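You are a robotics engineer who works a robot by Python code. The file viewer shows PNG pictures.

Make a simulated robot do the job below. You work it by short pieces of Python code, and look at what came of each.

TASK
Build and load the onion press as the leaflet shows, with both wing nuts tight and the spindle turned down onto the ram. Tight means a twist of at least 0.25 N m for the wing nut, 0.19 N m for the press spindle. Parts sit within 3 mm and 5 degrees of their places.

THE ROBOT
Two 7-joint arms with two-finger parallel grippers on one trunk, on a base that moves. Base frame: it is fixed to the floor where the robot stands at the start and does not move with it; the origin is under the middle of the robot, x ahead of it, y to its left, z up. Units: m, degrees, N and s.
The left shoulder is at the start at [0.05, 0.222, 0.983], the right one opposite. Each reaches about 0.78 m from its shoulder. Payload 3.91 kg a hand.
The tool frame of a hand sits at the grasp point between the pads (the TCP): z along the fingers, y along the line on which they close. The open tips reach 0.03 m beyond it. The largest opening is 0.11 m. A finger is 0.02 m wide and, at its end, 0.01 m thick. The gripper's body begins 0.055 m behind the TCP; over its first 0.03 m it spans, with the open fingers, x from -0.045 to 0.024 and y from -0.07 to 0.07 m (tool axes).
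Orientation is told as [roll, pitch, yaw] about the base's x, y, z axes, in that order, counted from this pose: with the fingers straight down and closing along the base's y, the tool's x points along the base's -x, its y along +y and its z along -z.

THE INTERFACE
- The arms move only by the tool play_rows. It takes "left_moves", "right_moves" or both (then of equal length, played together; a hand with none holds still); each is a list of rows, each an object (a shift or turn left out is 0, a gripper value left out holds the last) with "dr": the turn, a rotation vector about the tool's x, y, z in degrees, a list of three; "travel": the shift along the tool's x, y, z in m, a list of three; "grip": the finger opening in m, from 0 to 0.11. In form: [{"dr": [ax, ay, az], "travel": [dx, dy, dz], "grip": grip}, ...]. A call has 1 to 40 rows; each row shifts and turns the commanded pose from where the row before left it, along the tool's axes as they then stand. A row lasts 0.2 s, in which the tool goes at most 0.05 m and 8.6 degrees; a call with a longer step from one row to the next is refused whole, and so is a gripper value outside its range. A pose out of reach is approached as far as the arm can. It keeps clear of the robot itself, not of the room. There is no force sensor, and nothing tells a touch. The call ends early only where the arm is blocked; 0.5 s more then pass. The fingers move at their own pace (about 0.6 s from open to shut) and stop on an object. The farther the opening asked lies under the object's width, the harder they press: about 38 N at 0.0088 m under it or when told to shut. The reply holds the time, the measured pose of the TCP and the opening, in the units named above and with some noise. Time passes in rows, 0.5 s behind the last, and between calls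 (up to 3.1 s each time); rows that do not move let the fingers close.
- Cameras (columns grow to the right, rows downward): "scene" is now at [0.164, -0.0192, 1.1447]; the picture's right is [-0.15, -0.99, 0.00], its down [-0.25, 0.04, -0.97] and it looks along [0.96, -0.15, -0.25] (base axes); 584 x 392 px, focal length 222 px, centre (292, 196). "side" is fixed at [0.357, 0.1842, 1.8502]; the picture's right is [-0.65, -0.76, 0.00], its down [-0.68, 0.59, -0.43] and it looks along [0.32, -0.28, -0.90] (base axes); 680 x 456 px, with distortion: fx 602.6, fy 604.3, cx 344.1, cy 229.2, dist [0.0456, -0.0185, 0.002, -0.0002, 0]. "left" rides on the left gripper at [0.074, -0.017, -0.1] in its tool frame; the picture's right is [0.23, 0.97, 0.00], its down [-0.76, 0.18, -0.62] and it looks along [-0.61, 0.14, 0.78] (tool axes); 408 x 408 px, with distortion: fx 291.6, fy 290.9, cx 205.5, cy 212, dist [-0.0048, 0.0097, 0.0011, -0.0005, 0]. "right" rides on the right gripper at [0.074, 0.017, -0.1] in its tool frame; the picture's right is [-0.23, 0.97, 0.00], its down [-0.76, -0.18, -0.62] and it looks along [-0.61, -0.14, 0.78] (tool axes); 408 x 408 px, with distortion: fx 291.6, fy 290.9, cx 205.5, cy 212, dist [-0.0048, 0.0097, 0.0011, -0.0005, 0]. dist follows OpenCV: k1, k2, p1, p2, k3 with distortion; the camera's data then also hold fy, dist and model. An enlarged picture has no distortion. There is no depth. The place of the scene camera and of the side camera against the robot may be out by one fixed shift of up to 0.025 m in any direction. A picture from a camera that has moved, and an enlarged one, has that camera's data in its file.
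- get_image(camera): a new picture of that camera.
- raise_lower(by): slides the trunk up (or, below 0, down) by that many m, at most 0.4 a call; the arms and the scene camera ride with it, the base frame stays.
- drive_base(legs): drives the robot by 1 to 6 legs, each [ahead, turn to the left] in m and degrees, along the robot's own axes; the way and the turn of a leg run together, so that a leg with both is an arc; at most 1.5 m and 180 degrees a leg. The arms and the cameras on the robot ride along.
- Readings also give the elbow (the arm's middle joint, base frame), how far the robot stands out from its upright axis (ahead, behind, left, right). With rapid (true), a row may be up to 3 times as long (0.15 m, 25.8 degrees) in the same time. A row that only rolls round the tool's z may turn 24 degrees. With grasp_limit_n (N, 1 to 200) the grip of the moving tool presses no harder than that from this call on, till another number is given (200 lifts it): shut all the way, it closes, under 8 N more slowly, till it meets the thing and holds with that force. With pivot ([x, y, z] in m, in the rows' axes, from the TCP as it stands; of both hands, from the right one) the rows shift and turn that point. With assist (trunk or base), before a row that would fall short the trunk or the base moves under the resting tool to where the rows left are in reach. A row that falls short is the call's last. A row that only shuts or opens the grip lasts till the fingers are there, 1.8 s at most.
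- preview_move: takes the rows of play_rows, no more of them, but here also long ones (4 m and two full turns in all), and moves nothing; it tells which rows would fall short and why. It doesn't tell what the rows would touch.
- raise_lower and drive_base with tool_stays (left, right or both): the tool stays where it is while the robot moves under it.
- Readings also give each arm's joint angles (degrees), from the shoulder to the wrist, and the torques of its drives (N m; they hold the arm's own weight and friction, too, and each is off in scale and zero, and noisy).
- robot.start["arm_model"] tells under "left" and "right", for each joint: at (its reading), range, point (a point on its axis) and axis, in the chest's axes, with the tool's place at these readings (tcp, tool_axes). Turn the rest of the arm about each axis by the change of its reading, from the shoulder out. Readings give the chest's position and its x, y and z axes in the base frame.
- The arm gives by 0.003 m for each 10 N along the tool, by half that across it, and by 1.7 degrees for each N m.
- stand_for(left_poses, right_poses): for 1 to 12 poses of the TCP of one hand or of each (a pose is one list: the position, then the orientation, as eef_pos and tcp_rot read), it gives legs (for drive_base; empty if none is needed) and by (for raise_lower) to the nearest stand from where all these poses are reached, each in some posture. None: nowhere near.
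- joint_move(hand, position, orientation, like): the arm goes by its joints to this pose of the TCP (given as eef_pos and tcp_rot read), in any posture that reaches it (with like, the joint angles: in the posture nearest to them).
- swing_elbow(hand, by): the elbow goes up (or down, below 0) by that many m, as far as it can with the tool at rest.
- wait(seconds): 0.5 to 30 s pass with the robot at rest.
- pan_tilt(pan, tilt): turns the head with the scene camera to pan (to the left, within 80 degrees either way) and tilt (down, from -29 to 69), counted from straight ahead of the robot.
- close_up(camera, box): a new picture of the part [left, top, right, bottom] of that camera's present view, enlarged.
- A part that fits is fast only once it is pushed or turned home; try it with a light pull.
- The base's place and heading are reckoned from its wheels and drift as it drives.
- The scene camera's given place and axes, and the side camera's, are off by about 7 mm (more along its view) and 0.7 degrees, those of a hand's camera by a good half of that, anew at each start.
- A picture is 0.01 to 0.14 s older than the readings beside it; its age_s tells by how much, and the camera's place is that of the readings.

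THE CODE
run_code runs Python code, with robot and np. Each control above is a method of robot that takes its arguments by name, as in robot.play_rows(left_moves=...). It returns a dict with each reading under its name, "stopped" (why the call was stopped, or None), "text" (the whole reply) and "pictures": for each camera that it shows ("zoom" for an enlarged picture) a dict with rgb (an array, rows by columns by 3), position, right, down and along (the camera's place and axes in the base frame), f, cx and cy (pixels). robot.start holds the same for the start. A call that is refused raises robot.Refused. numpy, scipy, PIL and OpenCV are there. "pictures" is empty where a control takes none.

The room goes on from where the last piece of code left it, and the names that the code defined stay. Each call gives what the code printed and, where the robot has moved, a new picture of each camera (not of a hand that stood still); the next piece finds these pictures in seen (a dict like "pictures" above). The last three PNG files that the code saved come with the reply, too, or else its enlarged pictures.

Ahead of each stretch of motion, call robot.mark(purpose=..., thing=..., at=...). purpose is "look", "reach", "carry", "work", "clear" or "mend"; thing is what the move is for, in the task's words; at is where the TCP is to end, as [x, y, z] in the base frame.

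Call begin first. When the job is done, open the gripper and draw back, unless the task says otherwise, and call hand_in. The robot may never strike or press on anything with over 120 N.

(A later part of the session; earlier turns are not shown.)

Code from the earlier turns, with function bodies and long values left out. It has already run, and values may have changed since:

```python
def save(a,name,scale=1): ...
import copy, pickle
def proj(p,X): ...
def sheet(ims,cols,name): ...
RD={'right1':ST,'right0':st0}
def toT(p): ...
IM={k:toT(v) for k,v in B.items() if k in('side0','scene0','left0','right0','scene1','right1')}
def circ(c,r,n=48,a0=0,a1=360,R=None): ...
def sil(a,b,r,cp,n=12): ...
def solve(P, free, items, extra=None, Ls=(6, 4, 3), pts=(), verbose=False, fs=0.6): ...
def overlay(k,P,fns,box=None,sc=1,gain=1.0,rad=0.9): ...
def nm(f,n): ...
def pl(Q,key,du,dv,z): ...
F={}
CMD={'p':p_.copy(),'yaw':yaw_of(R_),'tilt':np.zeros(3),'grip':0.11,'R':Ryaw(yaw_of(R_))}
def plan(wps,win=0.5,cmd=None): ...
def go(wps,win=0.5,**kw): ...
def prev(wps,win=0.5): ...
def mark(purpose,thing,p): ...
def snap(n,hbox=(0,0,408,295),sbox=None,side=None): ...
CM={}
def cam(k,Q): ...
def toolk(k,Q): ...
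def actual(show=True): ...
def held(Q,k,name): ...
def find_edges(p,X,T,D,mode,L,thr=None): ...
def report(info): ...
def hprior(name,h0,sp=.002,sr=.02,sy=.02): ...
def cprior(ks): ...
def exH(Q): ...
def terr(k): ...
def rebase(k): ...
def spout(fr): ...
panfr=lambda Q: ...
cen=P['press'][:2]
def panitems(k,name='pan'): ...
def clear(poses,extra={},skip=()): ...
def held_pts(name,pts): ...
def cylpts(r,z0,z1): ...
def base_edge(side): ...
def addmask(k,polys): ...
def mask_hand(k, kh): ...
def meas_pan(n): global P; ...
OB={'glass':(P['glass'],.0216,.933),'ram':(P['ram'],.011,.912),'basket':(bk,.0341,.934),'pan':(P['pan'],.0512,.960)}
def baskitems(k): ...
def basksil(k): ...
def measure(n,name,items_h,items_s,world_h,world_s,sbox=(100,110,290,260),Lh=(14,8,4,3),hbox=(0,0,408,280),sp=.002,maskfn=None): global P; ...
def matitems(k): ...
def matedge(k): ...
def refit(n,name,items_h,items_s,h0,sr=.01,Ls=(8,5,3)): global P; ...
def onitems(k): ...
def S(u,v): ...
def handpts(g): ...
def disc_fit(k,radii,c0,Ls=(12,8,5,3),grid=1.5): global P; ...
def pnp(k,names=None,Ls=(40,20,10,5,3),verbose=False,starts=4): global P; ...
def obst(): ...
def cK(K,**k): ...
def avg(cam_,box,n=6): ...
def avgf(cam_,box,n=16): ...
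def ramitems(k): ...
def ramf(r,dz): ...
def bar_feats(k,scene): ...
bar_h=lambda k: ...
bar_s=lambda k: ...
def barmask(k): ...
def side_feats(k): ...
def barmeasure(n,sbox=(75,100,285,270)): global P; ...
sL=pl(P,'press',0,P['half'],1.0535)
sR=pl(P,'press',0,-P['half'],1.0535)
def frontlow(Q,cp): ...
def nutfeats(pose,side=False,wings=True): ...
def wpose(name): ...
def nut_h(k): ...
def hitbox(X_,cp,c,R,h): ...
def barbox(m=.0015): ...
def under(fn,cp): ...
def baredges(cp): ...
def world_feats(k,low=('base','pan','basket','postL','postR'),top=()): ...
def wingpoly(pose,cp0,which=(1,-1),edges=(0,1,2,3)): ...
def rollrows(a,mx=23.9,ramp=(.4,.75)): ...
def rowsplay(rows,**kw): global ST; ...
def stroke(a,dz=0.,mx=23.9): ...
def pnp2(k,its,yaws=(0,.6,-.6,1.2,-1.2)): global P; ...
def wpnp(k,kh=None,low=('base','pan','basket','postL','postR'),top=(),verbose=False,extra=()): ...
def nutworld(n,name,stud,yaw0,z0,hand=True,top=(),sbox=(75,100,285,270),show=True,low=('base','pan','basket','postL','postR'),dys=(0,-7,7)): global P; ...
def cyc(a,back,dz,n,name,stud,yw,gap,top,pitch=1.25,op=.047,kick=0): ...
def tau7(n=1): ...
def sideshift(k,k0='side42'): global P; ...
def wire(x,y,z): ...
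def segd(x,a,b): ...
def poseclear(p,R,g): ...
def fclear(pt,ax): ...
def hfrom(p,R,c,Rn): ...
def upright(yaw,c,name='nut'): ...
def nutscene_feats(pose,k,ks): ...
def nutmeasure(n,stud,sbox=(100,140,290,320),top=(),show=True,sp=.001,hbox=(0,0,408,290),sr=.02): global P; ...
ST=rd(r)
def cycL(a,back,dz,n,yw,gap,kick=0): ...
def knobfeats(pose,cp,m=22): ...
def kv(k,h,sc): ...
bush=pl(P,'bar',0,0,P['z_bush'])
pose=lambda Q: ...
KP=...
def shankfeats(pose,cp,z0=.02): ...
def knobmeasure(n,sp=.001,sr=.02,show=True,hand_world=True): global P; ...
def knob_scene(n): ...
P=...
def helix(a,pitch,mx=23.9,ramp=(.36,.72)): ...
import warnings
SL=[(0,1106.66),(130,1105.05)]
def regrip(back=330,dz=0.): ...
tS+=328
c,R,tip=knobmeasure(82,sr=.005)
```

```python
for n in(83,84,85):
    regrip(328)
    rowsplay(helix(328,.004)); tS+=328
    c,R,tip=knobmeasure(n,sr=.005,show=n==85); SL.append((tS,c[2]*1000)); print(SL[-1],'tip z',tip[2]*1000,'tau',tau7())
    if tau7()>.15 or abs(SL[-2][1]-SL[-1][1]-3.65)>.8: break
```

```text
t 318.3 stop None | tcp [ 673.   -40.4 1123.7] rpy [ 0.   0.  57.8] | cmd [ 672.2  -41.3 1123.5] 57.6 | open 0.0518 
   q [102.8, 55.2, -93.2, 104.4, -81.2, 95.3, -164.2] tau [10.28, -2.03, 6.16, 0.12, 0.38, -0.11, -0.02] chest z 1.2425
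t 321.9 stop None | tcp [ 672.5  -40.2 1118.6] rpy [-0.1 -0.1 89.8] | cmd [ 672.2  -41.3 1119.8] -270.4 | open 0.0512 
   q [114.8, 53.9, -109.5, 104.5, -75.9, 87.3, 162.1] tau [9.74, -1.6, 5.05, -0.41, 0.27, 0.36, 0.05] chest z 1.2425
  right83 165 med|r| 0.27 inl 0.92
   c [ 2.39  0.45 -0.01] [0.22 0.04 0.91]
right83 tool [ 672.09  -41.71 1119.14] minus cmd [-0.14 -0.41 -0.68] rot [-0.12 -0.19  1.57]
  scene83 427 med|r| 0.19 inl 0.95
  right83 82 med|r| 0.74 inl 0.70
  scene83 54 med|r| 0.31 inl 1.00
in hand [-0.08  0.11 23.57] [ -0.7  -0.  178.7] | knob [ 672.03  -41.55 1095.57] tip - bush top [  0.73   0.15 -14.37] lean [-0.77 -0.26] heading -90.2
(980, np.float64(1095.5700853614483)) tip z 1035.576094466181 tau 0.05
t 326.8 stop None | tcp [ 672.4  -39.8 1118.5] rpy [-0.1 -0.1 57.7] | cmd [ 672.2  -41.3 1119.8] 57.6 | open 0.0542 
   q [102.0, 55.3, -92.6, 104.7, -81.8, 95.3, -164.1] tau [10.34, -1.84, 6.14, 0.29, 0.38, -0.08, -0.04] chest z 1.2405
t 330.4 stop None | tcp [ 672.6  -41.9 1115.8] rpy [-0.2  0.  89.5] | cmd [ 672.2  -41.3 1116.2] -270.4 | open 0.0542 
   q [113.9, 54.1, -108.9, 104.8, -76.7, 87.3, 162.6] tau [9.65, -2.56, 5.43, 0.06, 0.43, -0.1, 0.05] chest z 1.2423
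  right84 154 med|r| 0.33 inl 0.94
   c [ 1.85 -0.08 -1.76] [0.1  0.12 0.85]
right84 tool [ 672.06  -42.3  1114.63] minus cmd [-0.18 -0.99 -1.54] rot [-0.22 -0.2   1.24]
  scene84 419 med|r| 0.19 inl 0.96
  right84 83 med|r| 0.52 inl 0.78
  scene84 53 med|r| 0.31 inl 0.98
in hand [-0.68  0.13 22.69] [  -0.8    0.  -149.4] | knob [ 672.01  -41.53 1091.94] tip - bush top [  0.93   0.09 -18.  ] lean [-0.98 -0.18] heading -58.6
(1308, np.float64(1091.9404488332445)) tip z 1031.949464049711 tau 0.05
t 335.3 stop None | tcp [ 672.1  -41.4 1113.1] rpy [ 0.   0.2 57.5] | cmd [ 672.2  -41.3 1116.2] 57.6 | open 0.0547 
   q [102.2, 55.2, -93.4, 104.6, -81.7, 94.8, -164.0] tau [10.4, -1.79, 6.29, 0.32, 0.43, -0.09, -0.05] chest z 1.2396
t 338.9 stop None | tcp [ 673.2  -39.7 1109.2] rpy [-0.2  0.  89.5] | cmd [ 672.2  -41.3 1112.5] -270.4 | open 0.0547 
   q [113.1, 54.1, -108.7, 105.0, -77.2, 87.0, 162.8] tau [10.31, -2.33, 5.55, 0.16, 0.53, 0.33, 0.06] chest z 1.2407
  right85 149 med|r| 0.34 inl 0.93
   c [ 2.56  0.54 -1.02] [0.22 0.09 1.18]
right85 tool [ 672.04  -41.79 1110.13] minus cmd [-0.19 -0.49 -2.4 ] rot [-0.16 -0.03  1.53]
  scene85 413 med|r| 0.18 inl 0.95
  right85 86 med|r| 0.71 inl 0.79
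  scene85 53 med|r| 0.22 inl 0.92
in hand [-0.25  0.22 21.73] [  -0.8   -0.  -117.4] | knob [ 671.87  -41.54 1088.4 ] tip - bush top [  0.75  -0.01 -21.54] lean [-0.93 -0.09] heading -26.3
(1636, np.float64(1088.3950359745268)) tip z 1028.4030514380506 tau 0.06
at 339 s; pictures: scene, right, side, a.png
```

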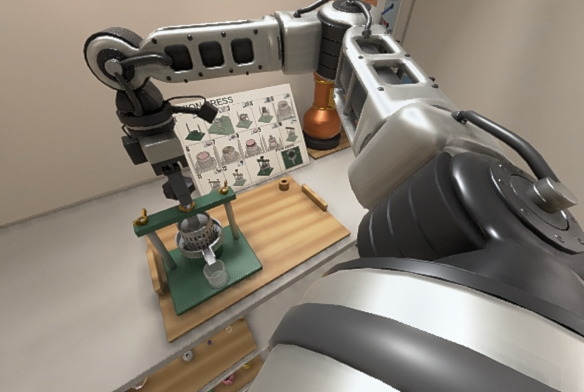

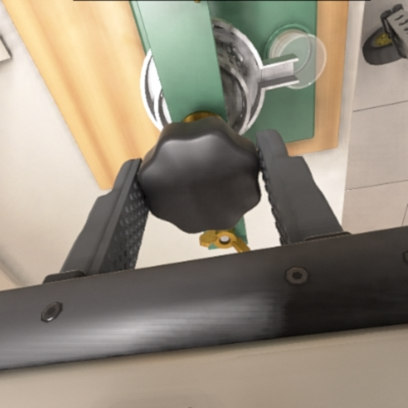

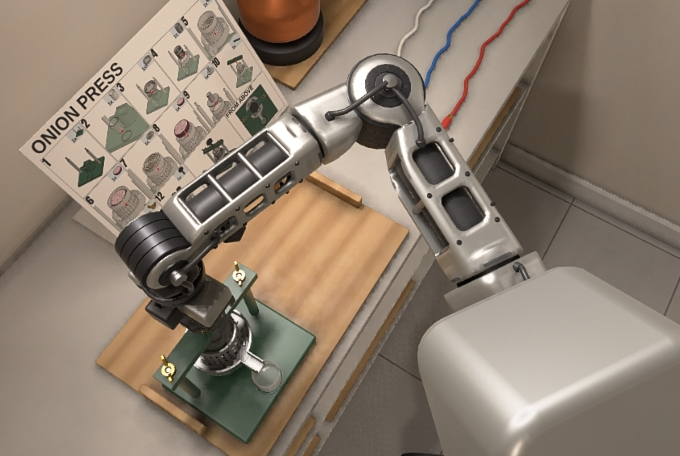

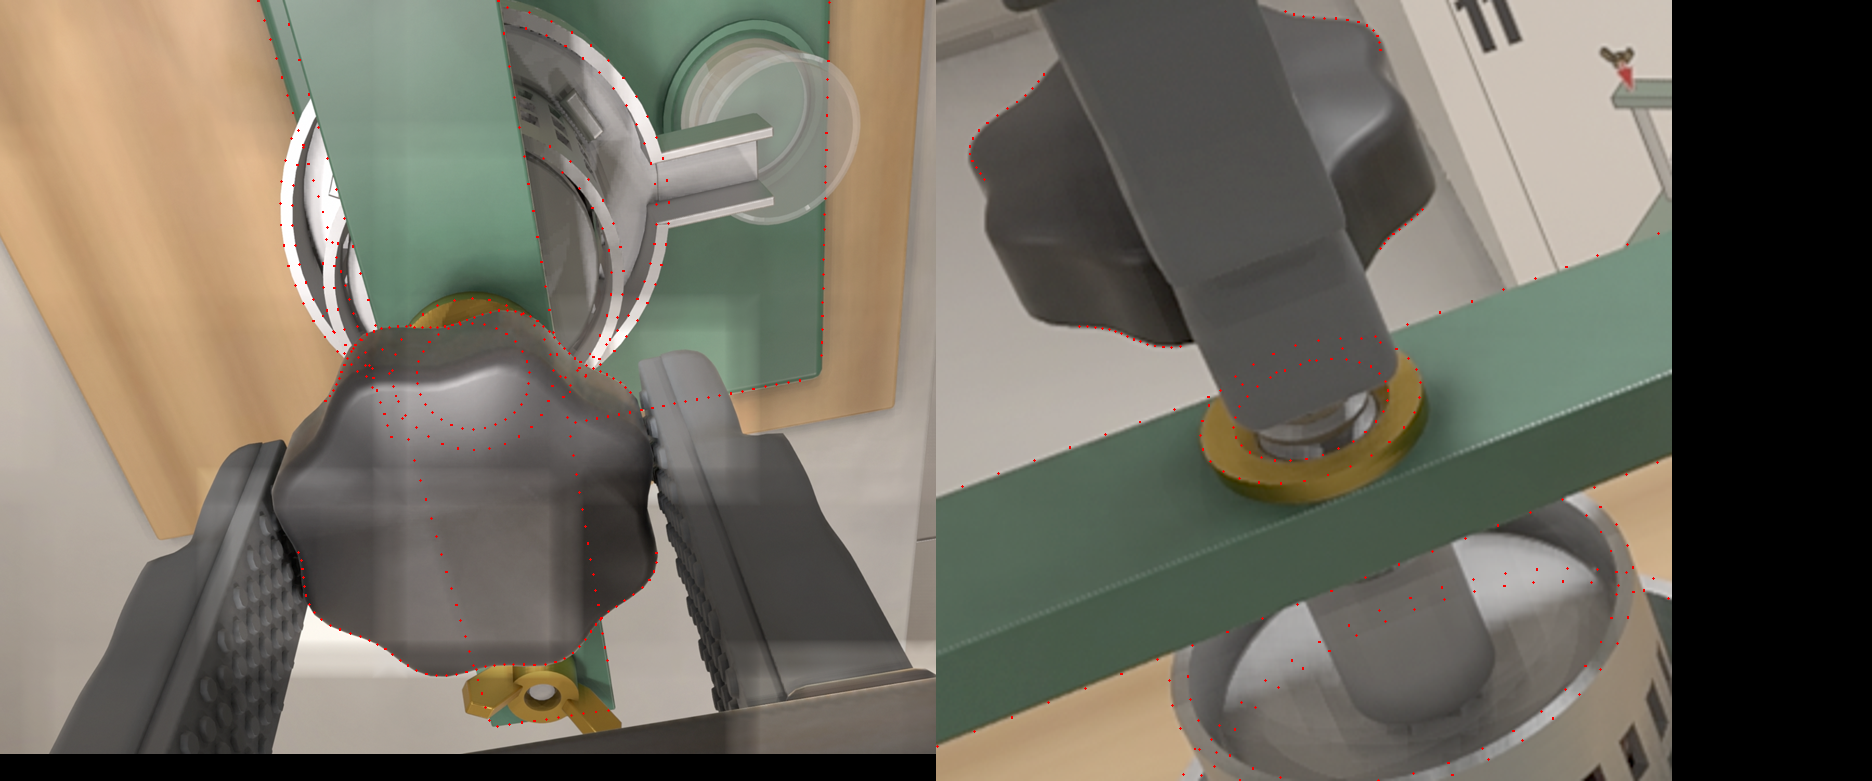

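```python
regrip(328,-.002)
rowsplay(helix(185,.004)); tS+=185; TS=[(tS,tau7())]
for a in(30,30,28,28,26):
    if tau7()>.125: break
    rowsplay(helix(a,.004,mx=12,ramp=(.8,))); tS+=a; TS.append((tS,tau7()))
print(TS)
c,R,tip=knobmeasure(86,sr=.005); SL.append((tS,c[2]*1000)); print(SL[-1],'tip z',tip[2]*1000)
```

```text
t 343.8 stop None | tcp [ 672.9  -40.9 1111.7] rpy [ 0.  -0.1 57.8] | cmd [ 672.2  -41.3 1114.5] 57.6 | open 0.0519 
   q [102.0, 55.4, -94.0, 104.8, -81.9, 93.8, -164.3] tau [10.35, -1.07, 6.39, -0.45, 0.07, -0.02, -0.05] chest z 1.2404
t 346.4 stop None | tcp [ 673.4  -39.8 1109.1] rpy [   0.2    0.1 -126.1] | cmd [ 672.2  -41.3 1112.5] -127.4 | open 0.055 
   q [107.3, 55.0, -100.7, 105.0, -79.8, 90.9, 19.3] tau [10.02, -1.89, 5.74, -0.38, 0.73, 0.07, 0.95] chest z 1.2386
[(1821, 0.95)]
  right86 180 med|r| 0.31 inl 0.97
   c [ 2.61 -0.99 -1.52] [-0.03  0.27 -0.06]
right86 tool [ 671.86  -41.66 1109.85] minus cmd [-0.37 -0.36 -2.62] rot [ 0.03 -0.03  1.67]
  scene86 416 med|r| 0.16 inl 0.95
  right86 28 med|r| 1.84 inl 0.36
  scene86 26 med|r| 1.24 inl 0.62
in hand [-0.81  0.41 22.  ] [ -0.7  -0.  -86.6] | knob [ 671.72  -42.57 1087.85] tip - bush top [ -0.99  -0.77 -22.09] lean [ 0.58 -0.36] heading 147.6
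(1821, np.float64(1087.8530452010436)) tip z 1027.8573016540595
at 346 s; pictures: scene, right, side, a.png
```

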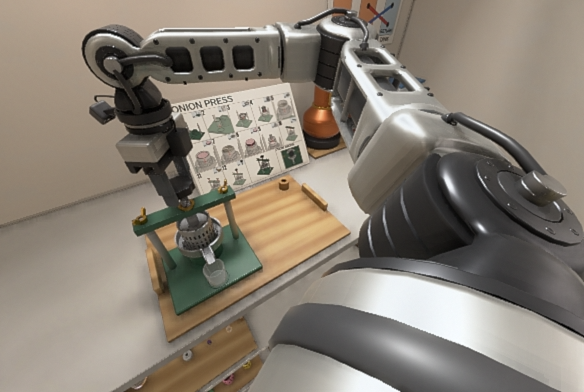

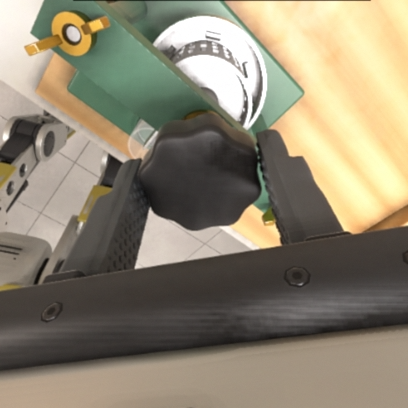

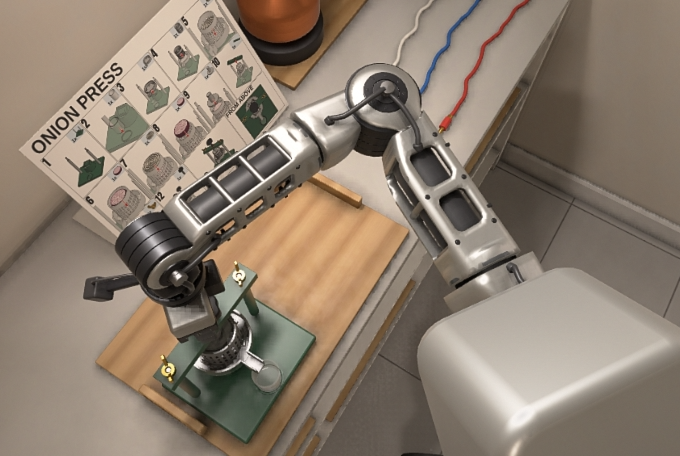

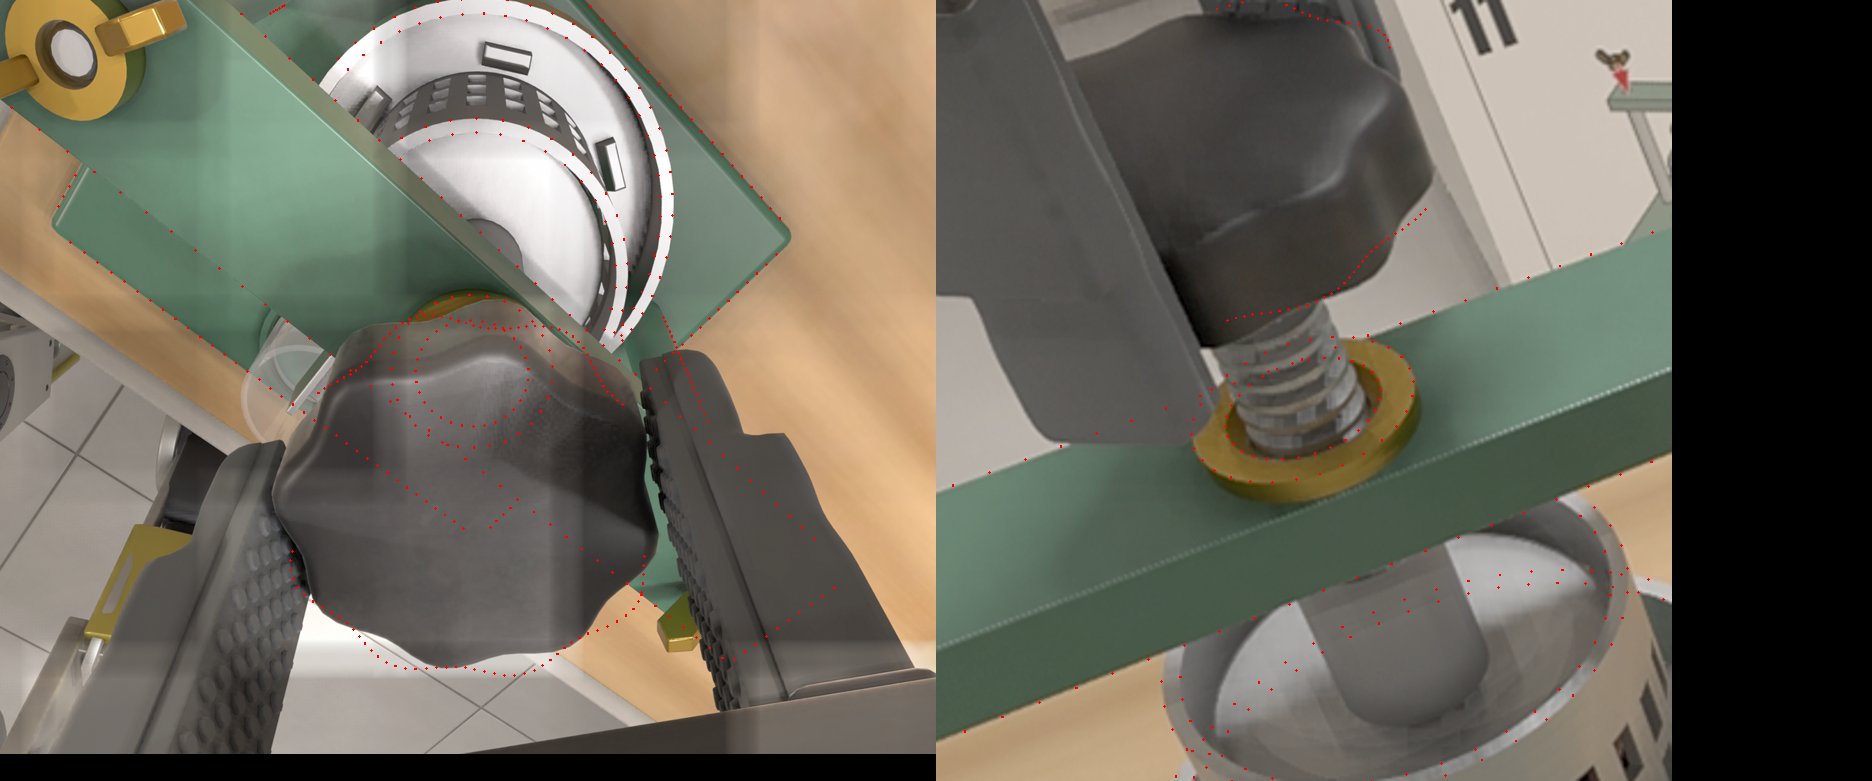

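```python
best=None; Pk=dict(P)
for dy in(-24,-18,-12,12,18,24):
    P=dict(Pk); P['h_knob']=np.r_[0,.0001,.023,0,0,Pk['h_knob'][5]+np.radians(dy)]; h0=P['h_knob'].copy(); mask_hand('right86','right86')
    its=knob_scene(86); Q,info=solve(P,['h_knob'],its,hprior('knob',h0,.0015,.01,.1),Ls=(14,8,5,3)); sc_=(abs(np.concatenate(info['r']))<1).sum()
    if best is None or sc_>best[0]: best=(sc_,Q,info)
P=best[1]; report(best[2]); c,R=held(P,'right86','knob'); print('knob',c*1000,'heading',np.degrees(np.arctan2(R[1,0],R[0,0])),'lean',np.degrees(R[:2,2]),'| expected heading without slip',-26.3-185+360)
snap(87,hbox=None,sbox=(160,185,240,270),side=(120,230,330,420)); RD['right87']=RD['right86']; IM['right87']=IM['right86']; P['c_right87']=P['c_right86']; CM['right87']=CM['right86']
Q=sideshift('side87')
P['c_scene87']=P['c_scene86'].copy(); mask_hand('scene86','right86')
def ramsil(Q,cp): return sil(np.r_[Q['ramW'][:2],Q['ramW'][2]-.032],np.r_[Q['ramW'][:2],Q['ramW'][2]-.008],.011,cp,14)
ims=[]
for k in('scene61','scene85','scene86'):
    cp=cam(k,P)['position']; a0=np.degrees(np.arctan2(*(cp-P['ramW'])[1::-1]))
    foot=lambda Q,c_:circ(Q['ramW']-[0,0,.0345],.011,20,a0-70,a0+70)
    Q,info=solve(P,['ramW'],[(k,nm(foot,'foot'),'e',1),(k,nm(ramsil,'stem'),'e',1)],lambda Q:[(Q['ramW'][:1]-.6729)/1e-5],Ls=(8,5,3)); print(k,Q['ramW']*1000)
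    u_=proj(cam(k,P),np.r_[cen[:2],1.0])[0]; ims.append(overlay(k,Q,[foot,ramsil],box=(u_[0]-125,u_[1]-130,u_[0]+125,u_[1]+170),sc=2.2,gain=1.4))
sheet(ims,3,'a.png'); save(IM['side87']['rgb'],'b.png')
```

```text
right86 72 med|r| 0.59 inl 0.69
  scene86 71 med|r| 0.47 inl 0.82
knob [ 672.0806  -41.5388 1086.4173] heading 165.92785075515332 lean [-0.1699 -0.1053] | expected heading without slip 148.7
  side87 121 med|r| 0.09 inl 1.00
press shift [-0.4048  0.0945  0.0453]
scene61 [ 672.9     -40.8363 1025.867 ]
scene85 [ 672.9     -40.8399 1026.0022]
scene86 [ 672.9     -40.8269 1025.8305]
at 346 s; pictures: a.png, b.png
```

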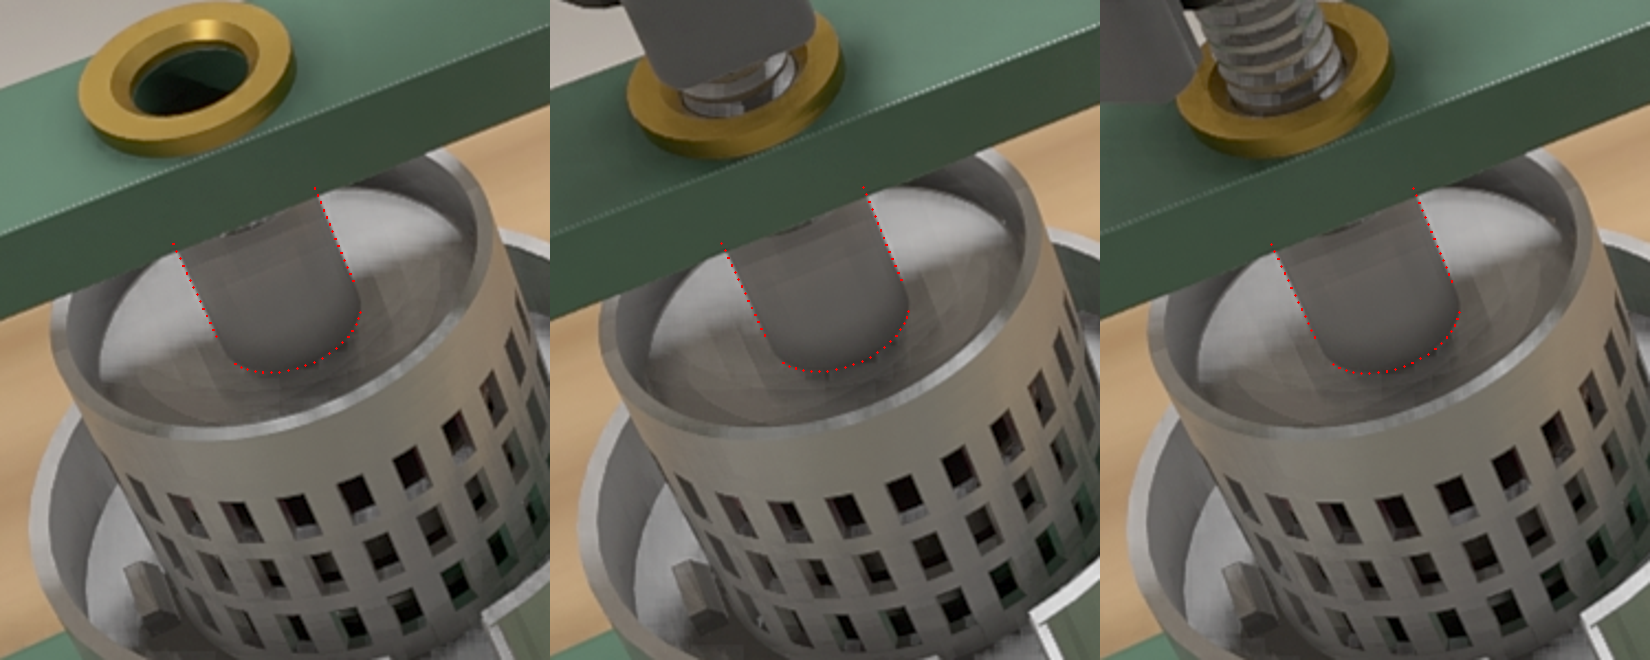

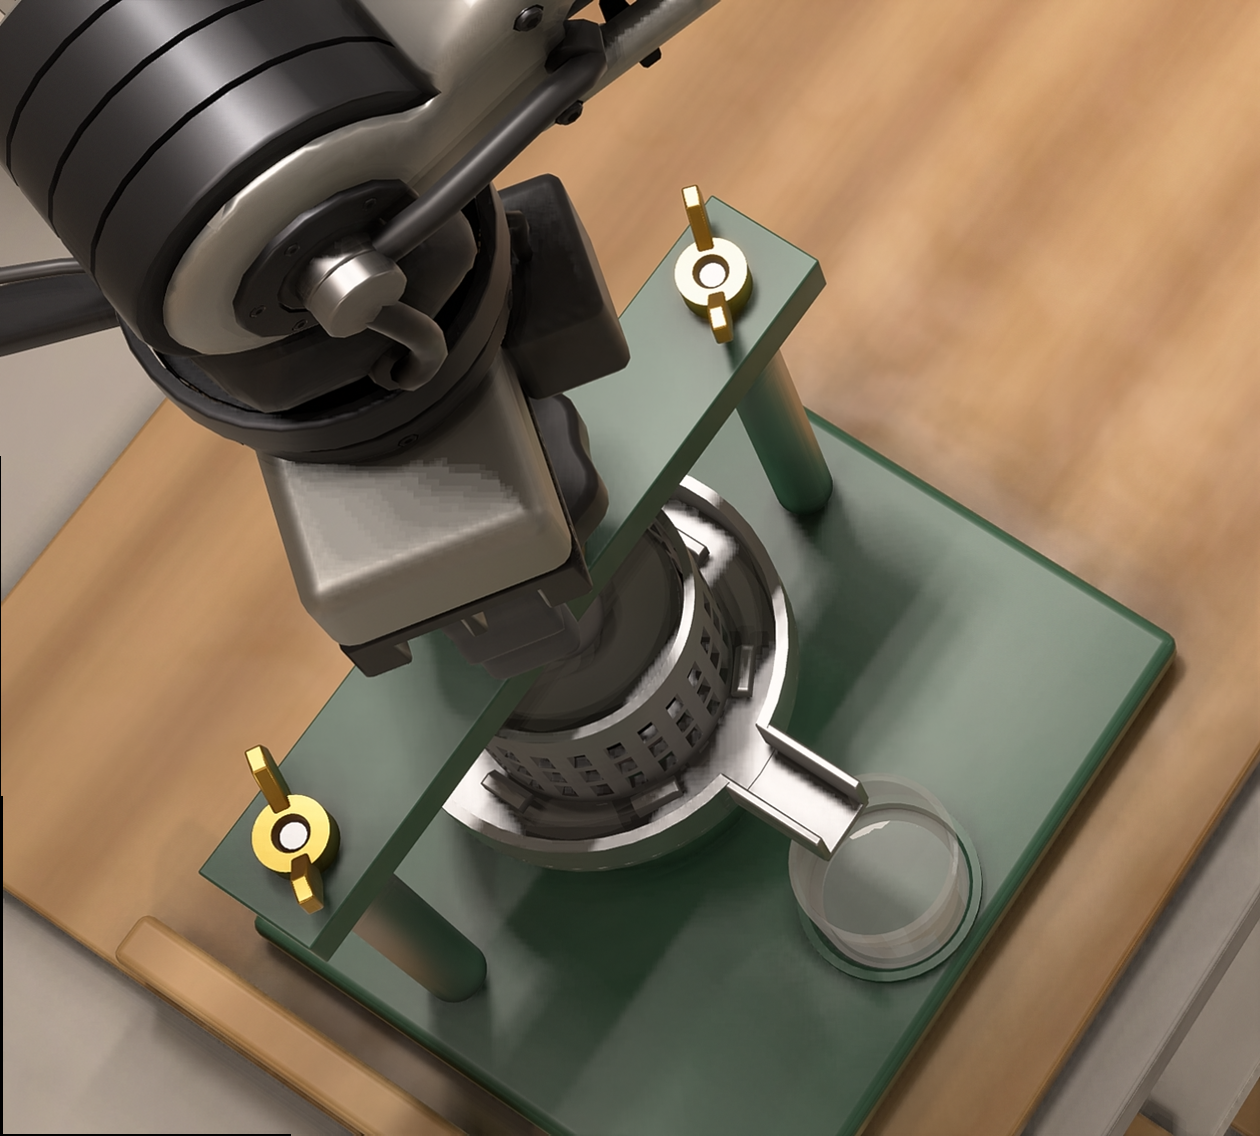

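```python
P['SP']=np.r_[c,0,0,np.arctan2(R[1,0],R[0,0])]
mark('clear','press spindle',bush+[0,0,.16])
rowsplay([{'grip':.07}]); HELD=None
def knobworld(n,sbox=(110,110,290,320),hand=True):
    global P
    k='right%d'%n; ks='scene%d'%n
    if k not in IM: snap(n,hbox=(0,0,408,290),sbox=sbox)
    kp=P['SP'][:3]+np.array(KP)*[1.05,1.05,1]; wh=wpnp(k,extra=[kp]) if hand else []; ws=wpnp(ks,extra=[kp]); pose=wpose('SP'); cp=cam(ks,P)['position']; p,R=toolk(k,P); g=RD[k]['right_opening']; its=[]
    for f,m,w in knobfeats(pose,cp)+[shankfeats(pose,cp)]:
        X_=f(P,cp)[0]; hid=X_[:,2]<P['z_bush']+.001
        for s_ in(1,-1): hid|=hitbox(X_,cp,p+R@[0,s_*(g/2+.0075),-.012],R,np.array([.0125,.009,.044]))
        hid|=hitbox(X_,cp,p+R@[-.01,0,-.085],R,np.array([.036,.06,.032]))
        if f.nm=='shank': hid|=hitbox(X_,cp,P['SP'][:3]+[0,0,.007],np.eye(3),np.array([.028,.028,.009]))
        if (~hid).sum()>=6: its.append((nm(lambda Q,c_,f=f,kp=~hid:tuple(a[kp] for a in f(Q,c_)),f.nm),'e',w))
    m0=IM[ks]['mask'].copy(); IM[ks]['mask']=np.zeros_like(m0); hi=[(f,'e',w) for f,m,w in knobfeats(pose,cam(k,P)['position'])] if hand else []; S0=P['SP'].copy()
    P,info=solve(P,['SP'],[(k,f,m,w) for f,m,w in hi]+[(ks,f,m,w*1.5) for f,m,w in its],lambda Q:[(Q['SP']-S0)/[.001,.001,.001,.005,.005,.2]],Ls=(12,8,4,3)); report(info); IM[ks]['mask']=m0
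    print('knob',P['SP'][:3]*1000,np.degrees(P['SP'][3:]))
    u_=proj(cam(ks,P),P['SP'][:3]-[0,0,.025])[0]; b=overlay(ks,P,[f[0] for f in its+ws],box=(u_[0]-160,u_[1]-170,u_[0]+160,u_[1]+170),sc=2.3,gain=1.6)
    a=overlay(k,P,[f[0] for f in wh+hi],box=(300,100,2100,1550),sc=.52,gain=1.2); sheet([a,b],2,'a.png')
knobworld(88)
```

```text
t 347.1 stop None | tcp [ 671.3  -41.3 1108.5] rpy [   0.2    0.  -127.5] | cmd [ 672.2  -41.3 1112.5] -127.4 | open 0.0699 
   q [107.3, 55.1, -100.8, 105.1, -79.8, 90.8, 20.7] tau [10.68, -1.37, 6.28, -1.06, -0.05, 0.01, 0.0] chest z 1.2386
  right88 177 med|r| 0.29 inl 0.98
   c [1.72 0.09 0.03] [-0.03  0.24 -0.03]
right88 tool [ 670.43  -41.83 1109.63] minus cmd [-1.8  -0.53 -2.85] rot [ 0.03 -0.05  0.34]
  scene88 419 med|r| 0.16 inl 0.95
  right88 84 med|r| 0.50 inl 0.79
  scene88 72 med|r| 0.27 inl 0.96
knob [ 672.0729  -41.5238 1086.3809] [  0.1074  -0.0988 165.9897]
at 347 s; pictures: scene, right, side, a.png
```

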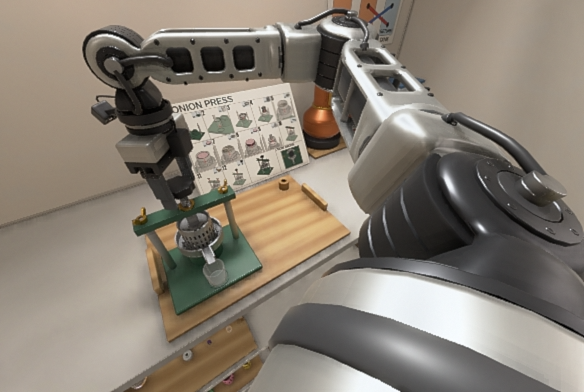

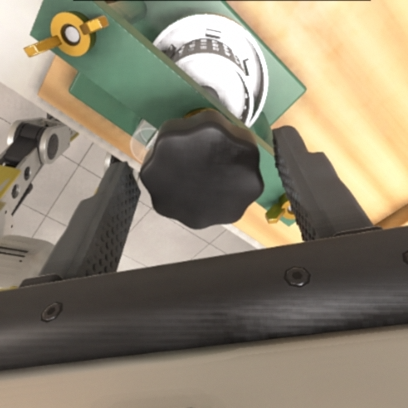

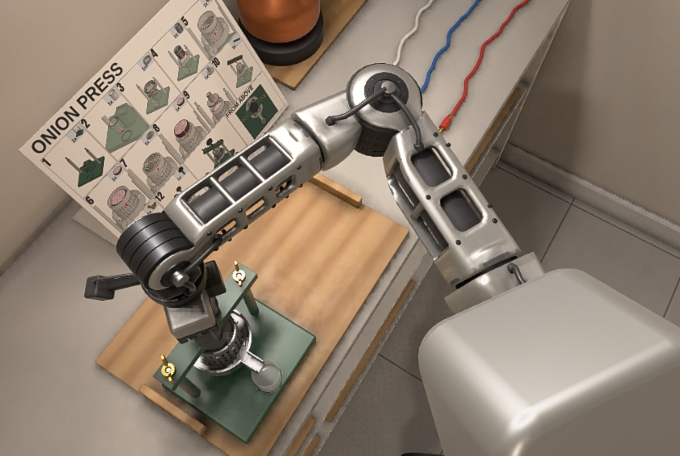

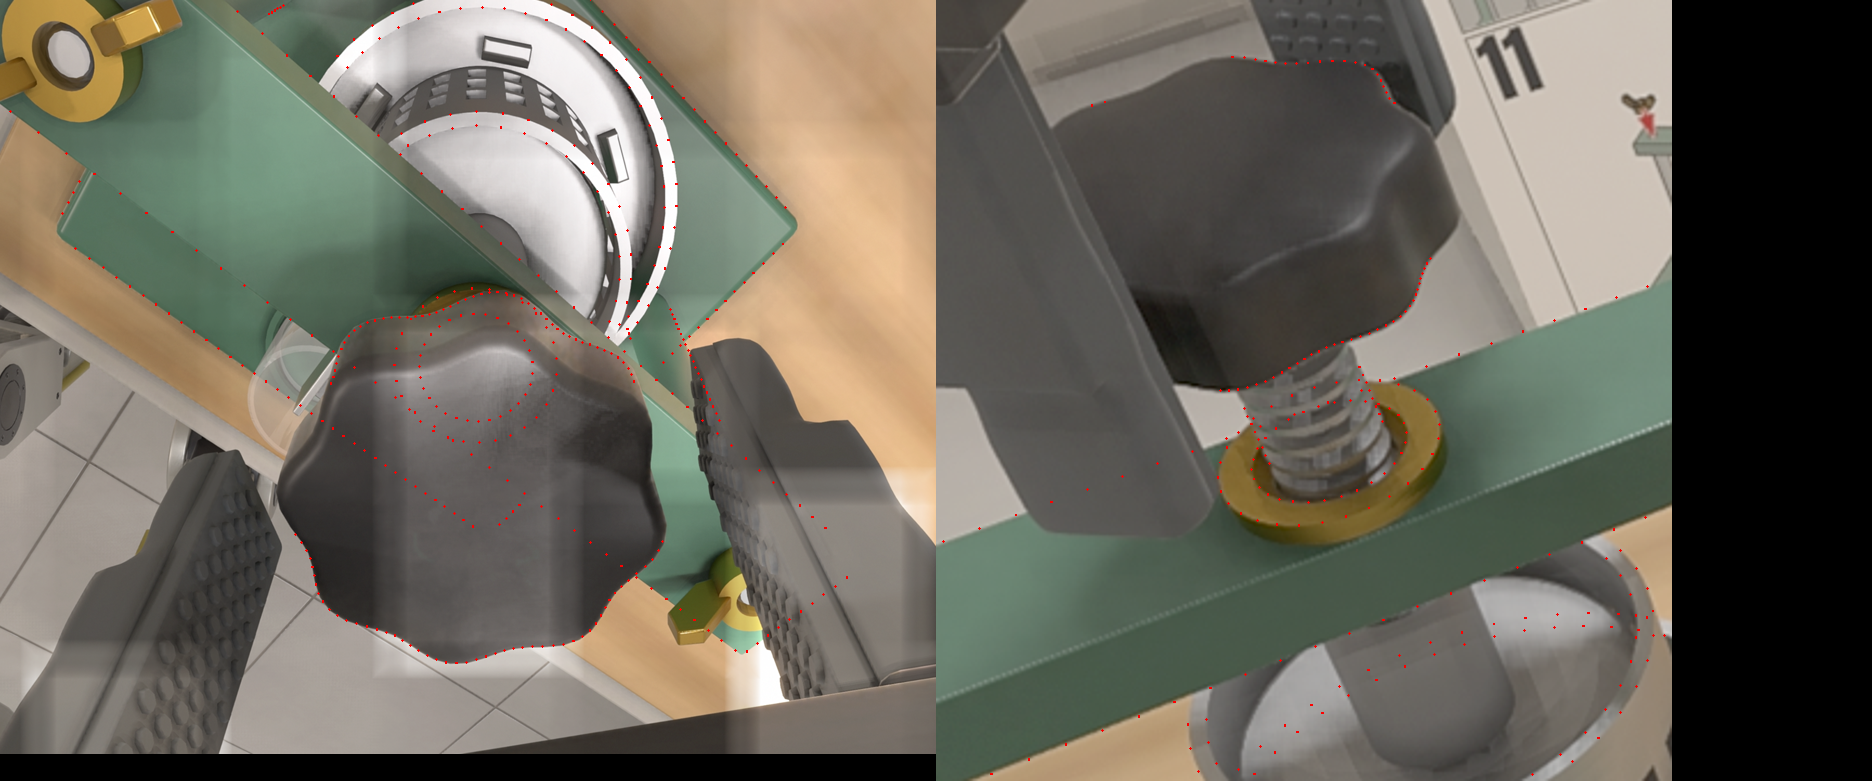

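```python
rebase('right88'); OB['spindle']=(bush[:2],.028,1.103)
end=np.array([.655,-.19,1.205]); mark('clear','press spindle',end)
wp=[dict(p=np.r_[bush[:2],1.175],v=.1),dict(p=end,v=.15),dict(t=.1)]
c_=cK(plan(wp)); print({k:v for k,v in c_.items() if 'bar' not in k}); prev(wp)
go(wp)
snap(89,hbox=None,sbox=(110,140,300,330),side=(120,230,330,420))
save(IM['scene89']['rgb'],'a.png'); save(IM['side89']['rgb'],'b.png')
```

```text
{'nutR': 34, 'nutL': 37, 'bush': 36, 'spindle': 6}
12 rows; every row is in reach
t 349.8 stop None | tcp [ 655.8 -187.5 1204.8] rpy [   0.2    0.  -127.6] | cmd [ 655. -190. 1205.] -127.1 | open 0.0699 
   q [119.6, 77.0, -93.4, 107.7, -75.4, 111.9, 4.9] tau [7.13, -3.48, 5.73, -0.99, -0.12, 0.14, -0.09] chest z 1.2403
at 350 s; pictures: scene, right, side, a.png, b.png
```

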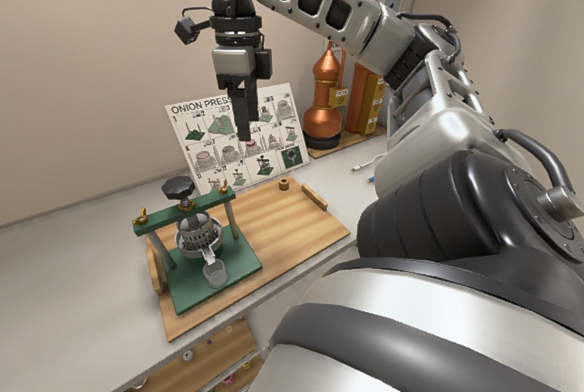

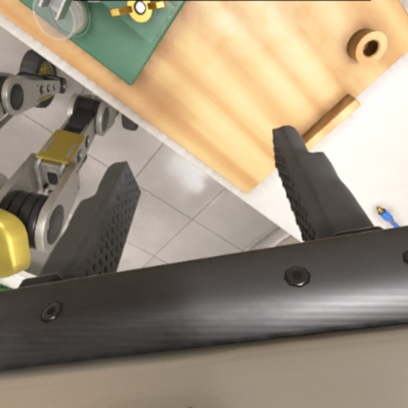

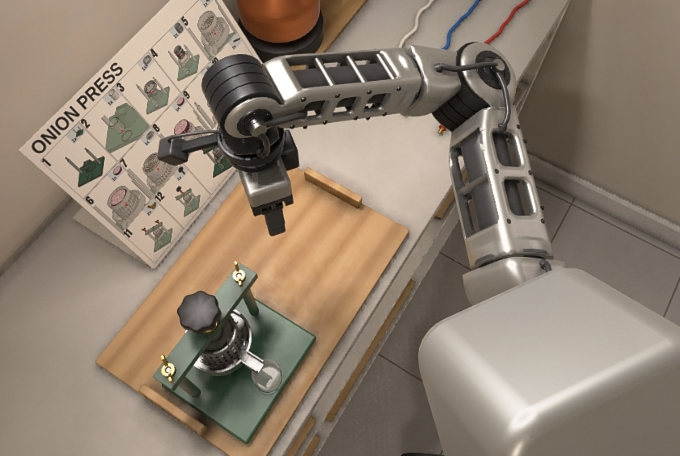

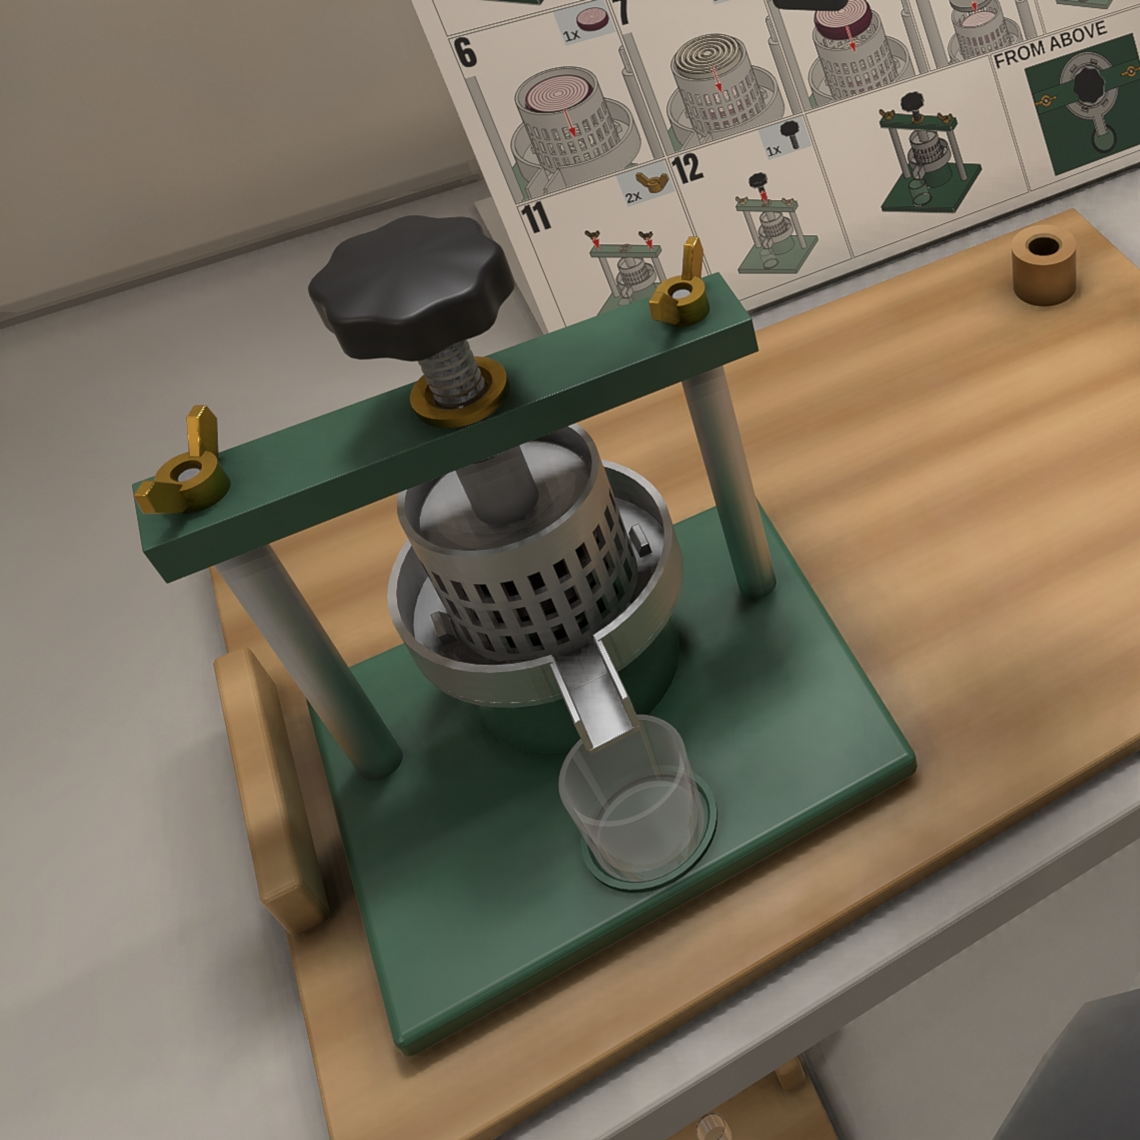

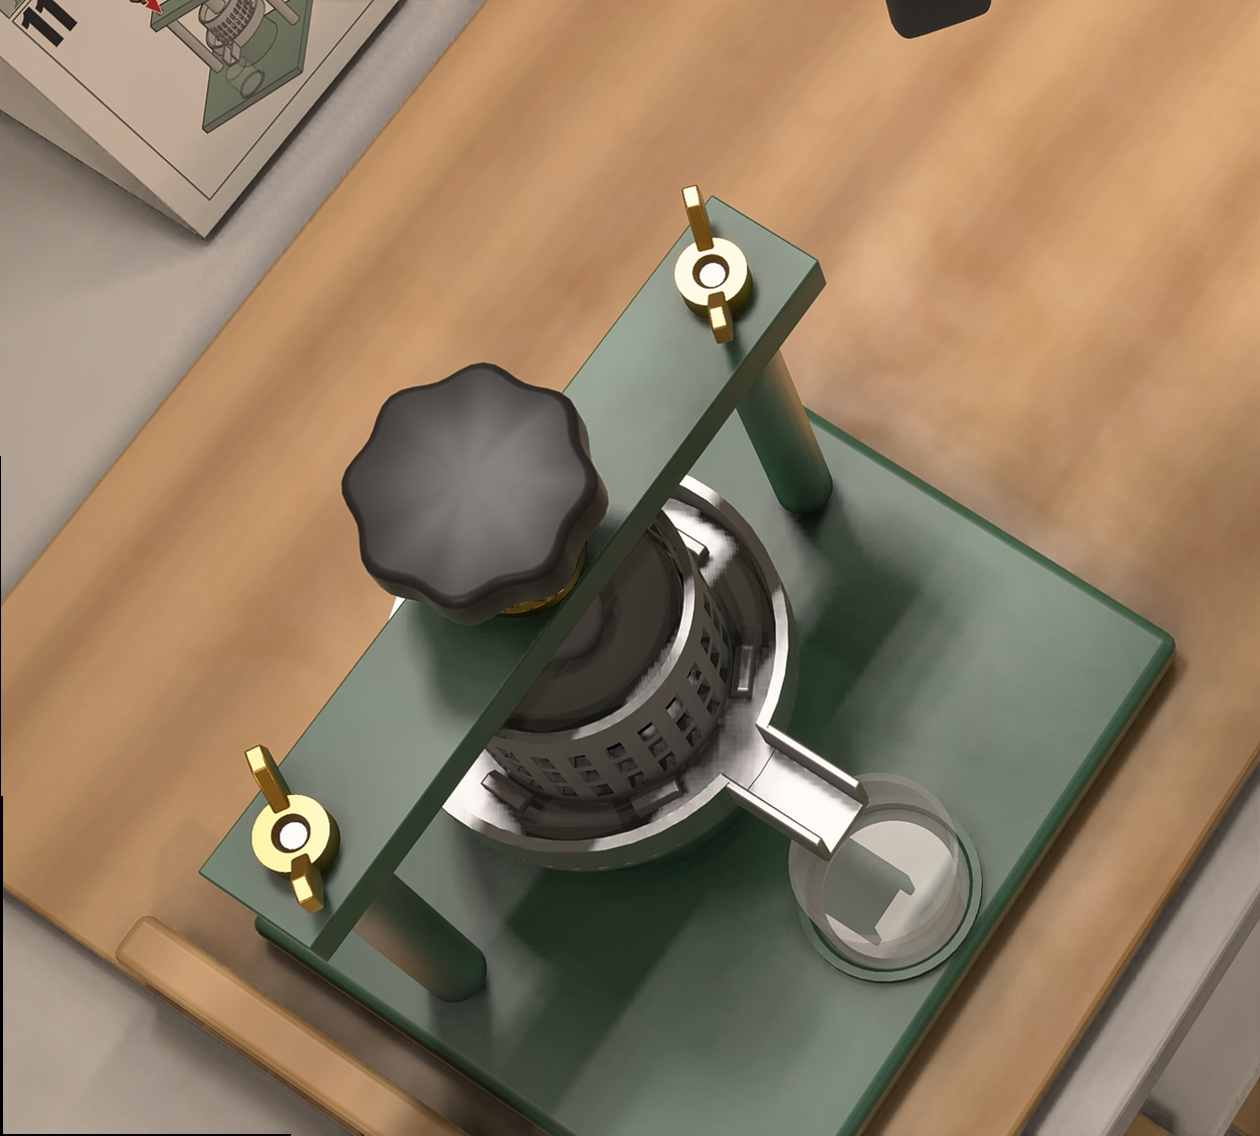

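```python
RD['right89']=ST; IM['right89']=toT(robot.get_image(camera='right')['pictures']['right']); P['c_right89']=np.zeros(6); CM['right89']=copy.deepcopy(CMD)
kp=P['SP'][:3]+np.array(KP)*[1.05,1.05,1]
P['c_side89']=P['c_side42'].copy()
for k in('scene89','side89'): wpnp(k,extra=[kp],low=('base','postL','postR'))
Q=dict(P); Q['NLf']=np.r_[sL[:2],P['z_bar']-.0002,0,0,np.radians(-2011)]
for name in('NR','NLf'):
    N0=Q[name].copy(); Pk=P; P=Q
    its=[(k,f,'e',w) for k in('scene89','side89') for f,m,w in nutfeats(wpose(name),wings=k=='side89')+(wingpoly(wpose(name),cam(k,P)['position']) if k=='scene89' else [])]
    Q,info=solve(Q,[name],its,lambda Z_:[(Z_[name]-N0)/[.001,.001,.002,.02,.02,.2]],Ls=(8,5,3)); P=Pk
    print(name,'off stud',np.round((Q[name][:2]-(sR if name=='NR' else sL)[:2])*1000,2),'gap %.2f'%((Q[name][2]-P['z_bar'])*1000),'tilt/heading',np.degrees(Q[name][3:]).round(1))
S0=P['SP'].copy(); its=[(k,f,'e',w) for k in('scene89','side89') for f,m,w in knobfeats(wpose('SP'),cam(k,P)['position'])]
Q,info=solve(P,['SP'],its,lambda Z_:[(Z_['SP']-S0)/[.001,.001,.001,.01,.01,.2]],Ls=(8,5,3)); print('knob',Q['SP'][:3]*1000,np.degrees(Q['SP'][3:]))
for name,ref in(('glass',pl(P,'press',-abs(P['d_ring']),0,0)[:2]),('pan',cen[:2]),('basket',cen[:2])):
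    its=[(k,g,m,w) for k in('scene89','side89') for f,m,w in F[name] for g in [under(f,cam(k,P)['position'])] if g]
    Q,info=solve(P,[name],its,None,Ls=(4,3)); print(name,'off its place',np.round((Q[name][:2]-ref)*1000,2),'change',np.round((Q[name][:2]-P[name][:2])*1000,2))
print('pan yaw',P['yaw_pan'],'press yaw',P['press'][2])
al=[f[0] for n_ in('glass','spout','ring','pan','basket') for f in F[n_]]
sheet([overlay('scene89',P,al,box=(350,420,760,920),sc=1.6,gain=1.3),overlay('side89',P,al,box=(620,600,1030,1030),sc=1.8)],2,'a.png')
```

```text
scene89 268 med|r| 0.12 inl 0.97
  side89 177 med|r| 0.14 inl 0.98
NR off stud [ 0.22 -0.08] gap -0.48 tilt/heading [   -0.     -0.1 -2022.6]
NLf off stud [ 0.25 -0.01] gap -0.47 tilt/heading [   -0.     -0.1 -2012.6]
knob [ 672.144   -41.4365 1086.2539] [  0.0035  -0.5823 166.1498]
glass off its place [-1.03  0.52] change [0.08 0.04]
pan off its place [ 0.57 -0.52] change [ 0.07 -0.03]
basket off its place [ 0.31 -0.48] change [-0.05  0.03]
pan yaw 3.13635666583381 press yaw -0.005741468932309123
at 350 s; pictures: a.png
```

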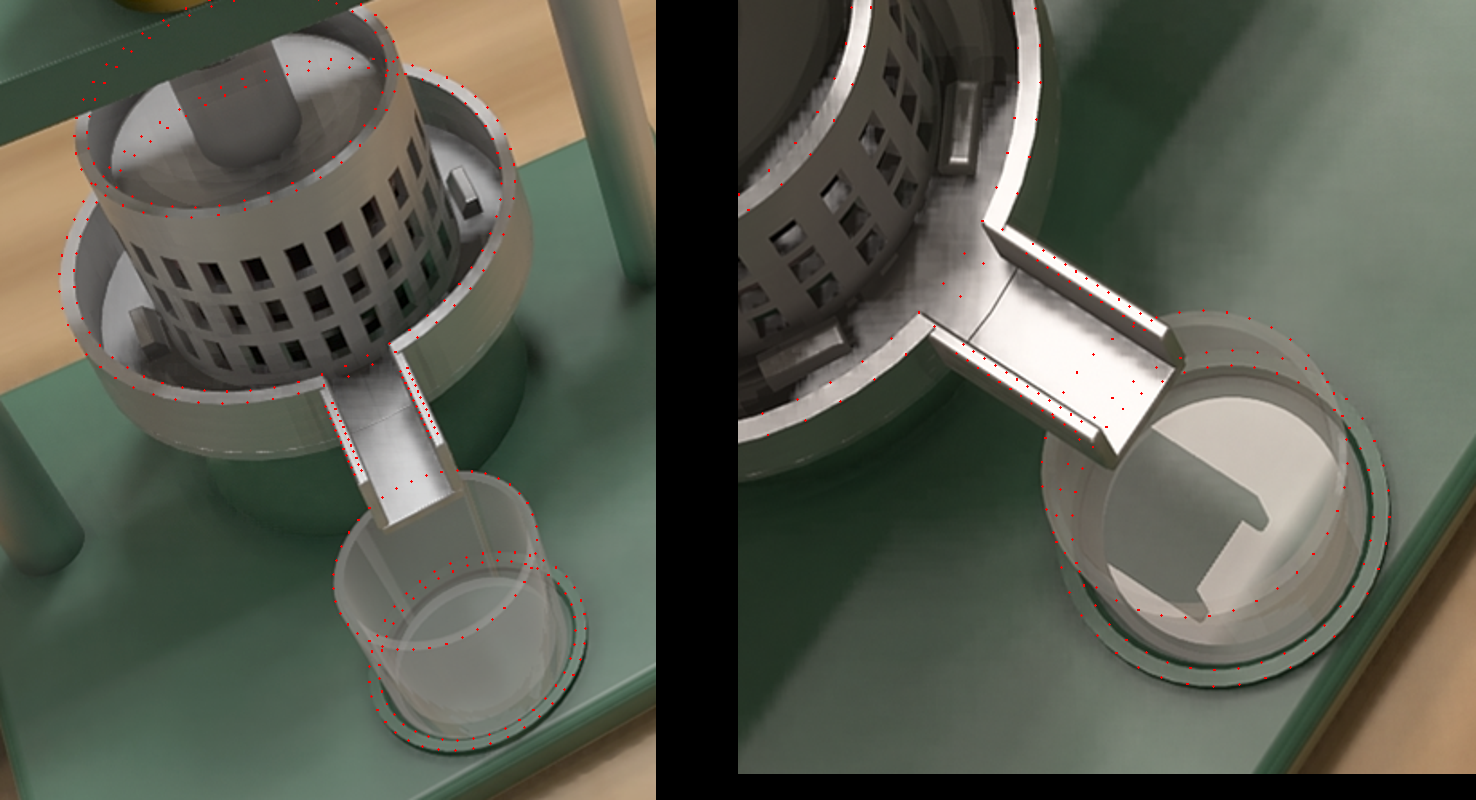

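Request:
hand_in()

```text
Handed in.
```

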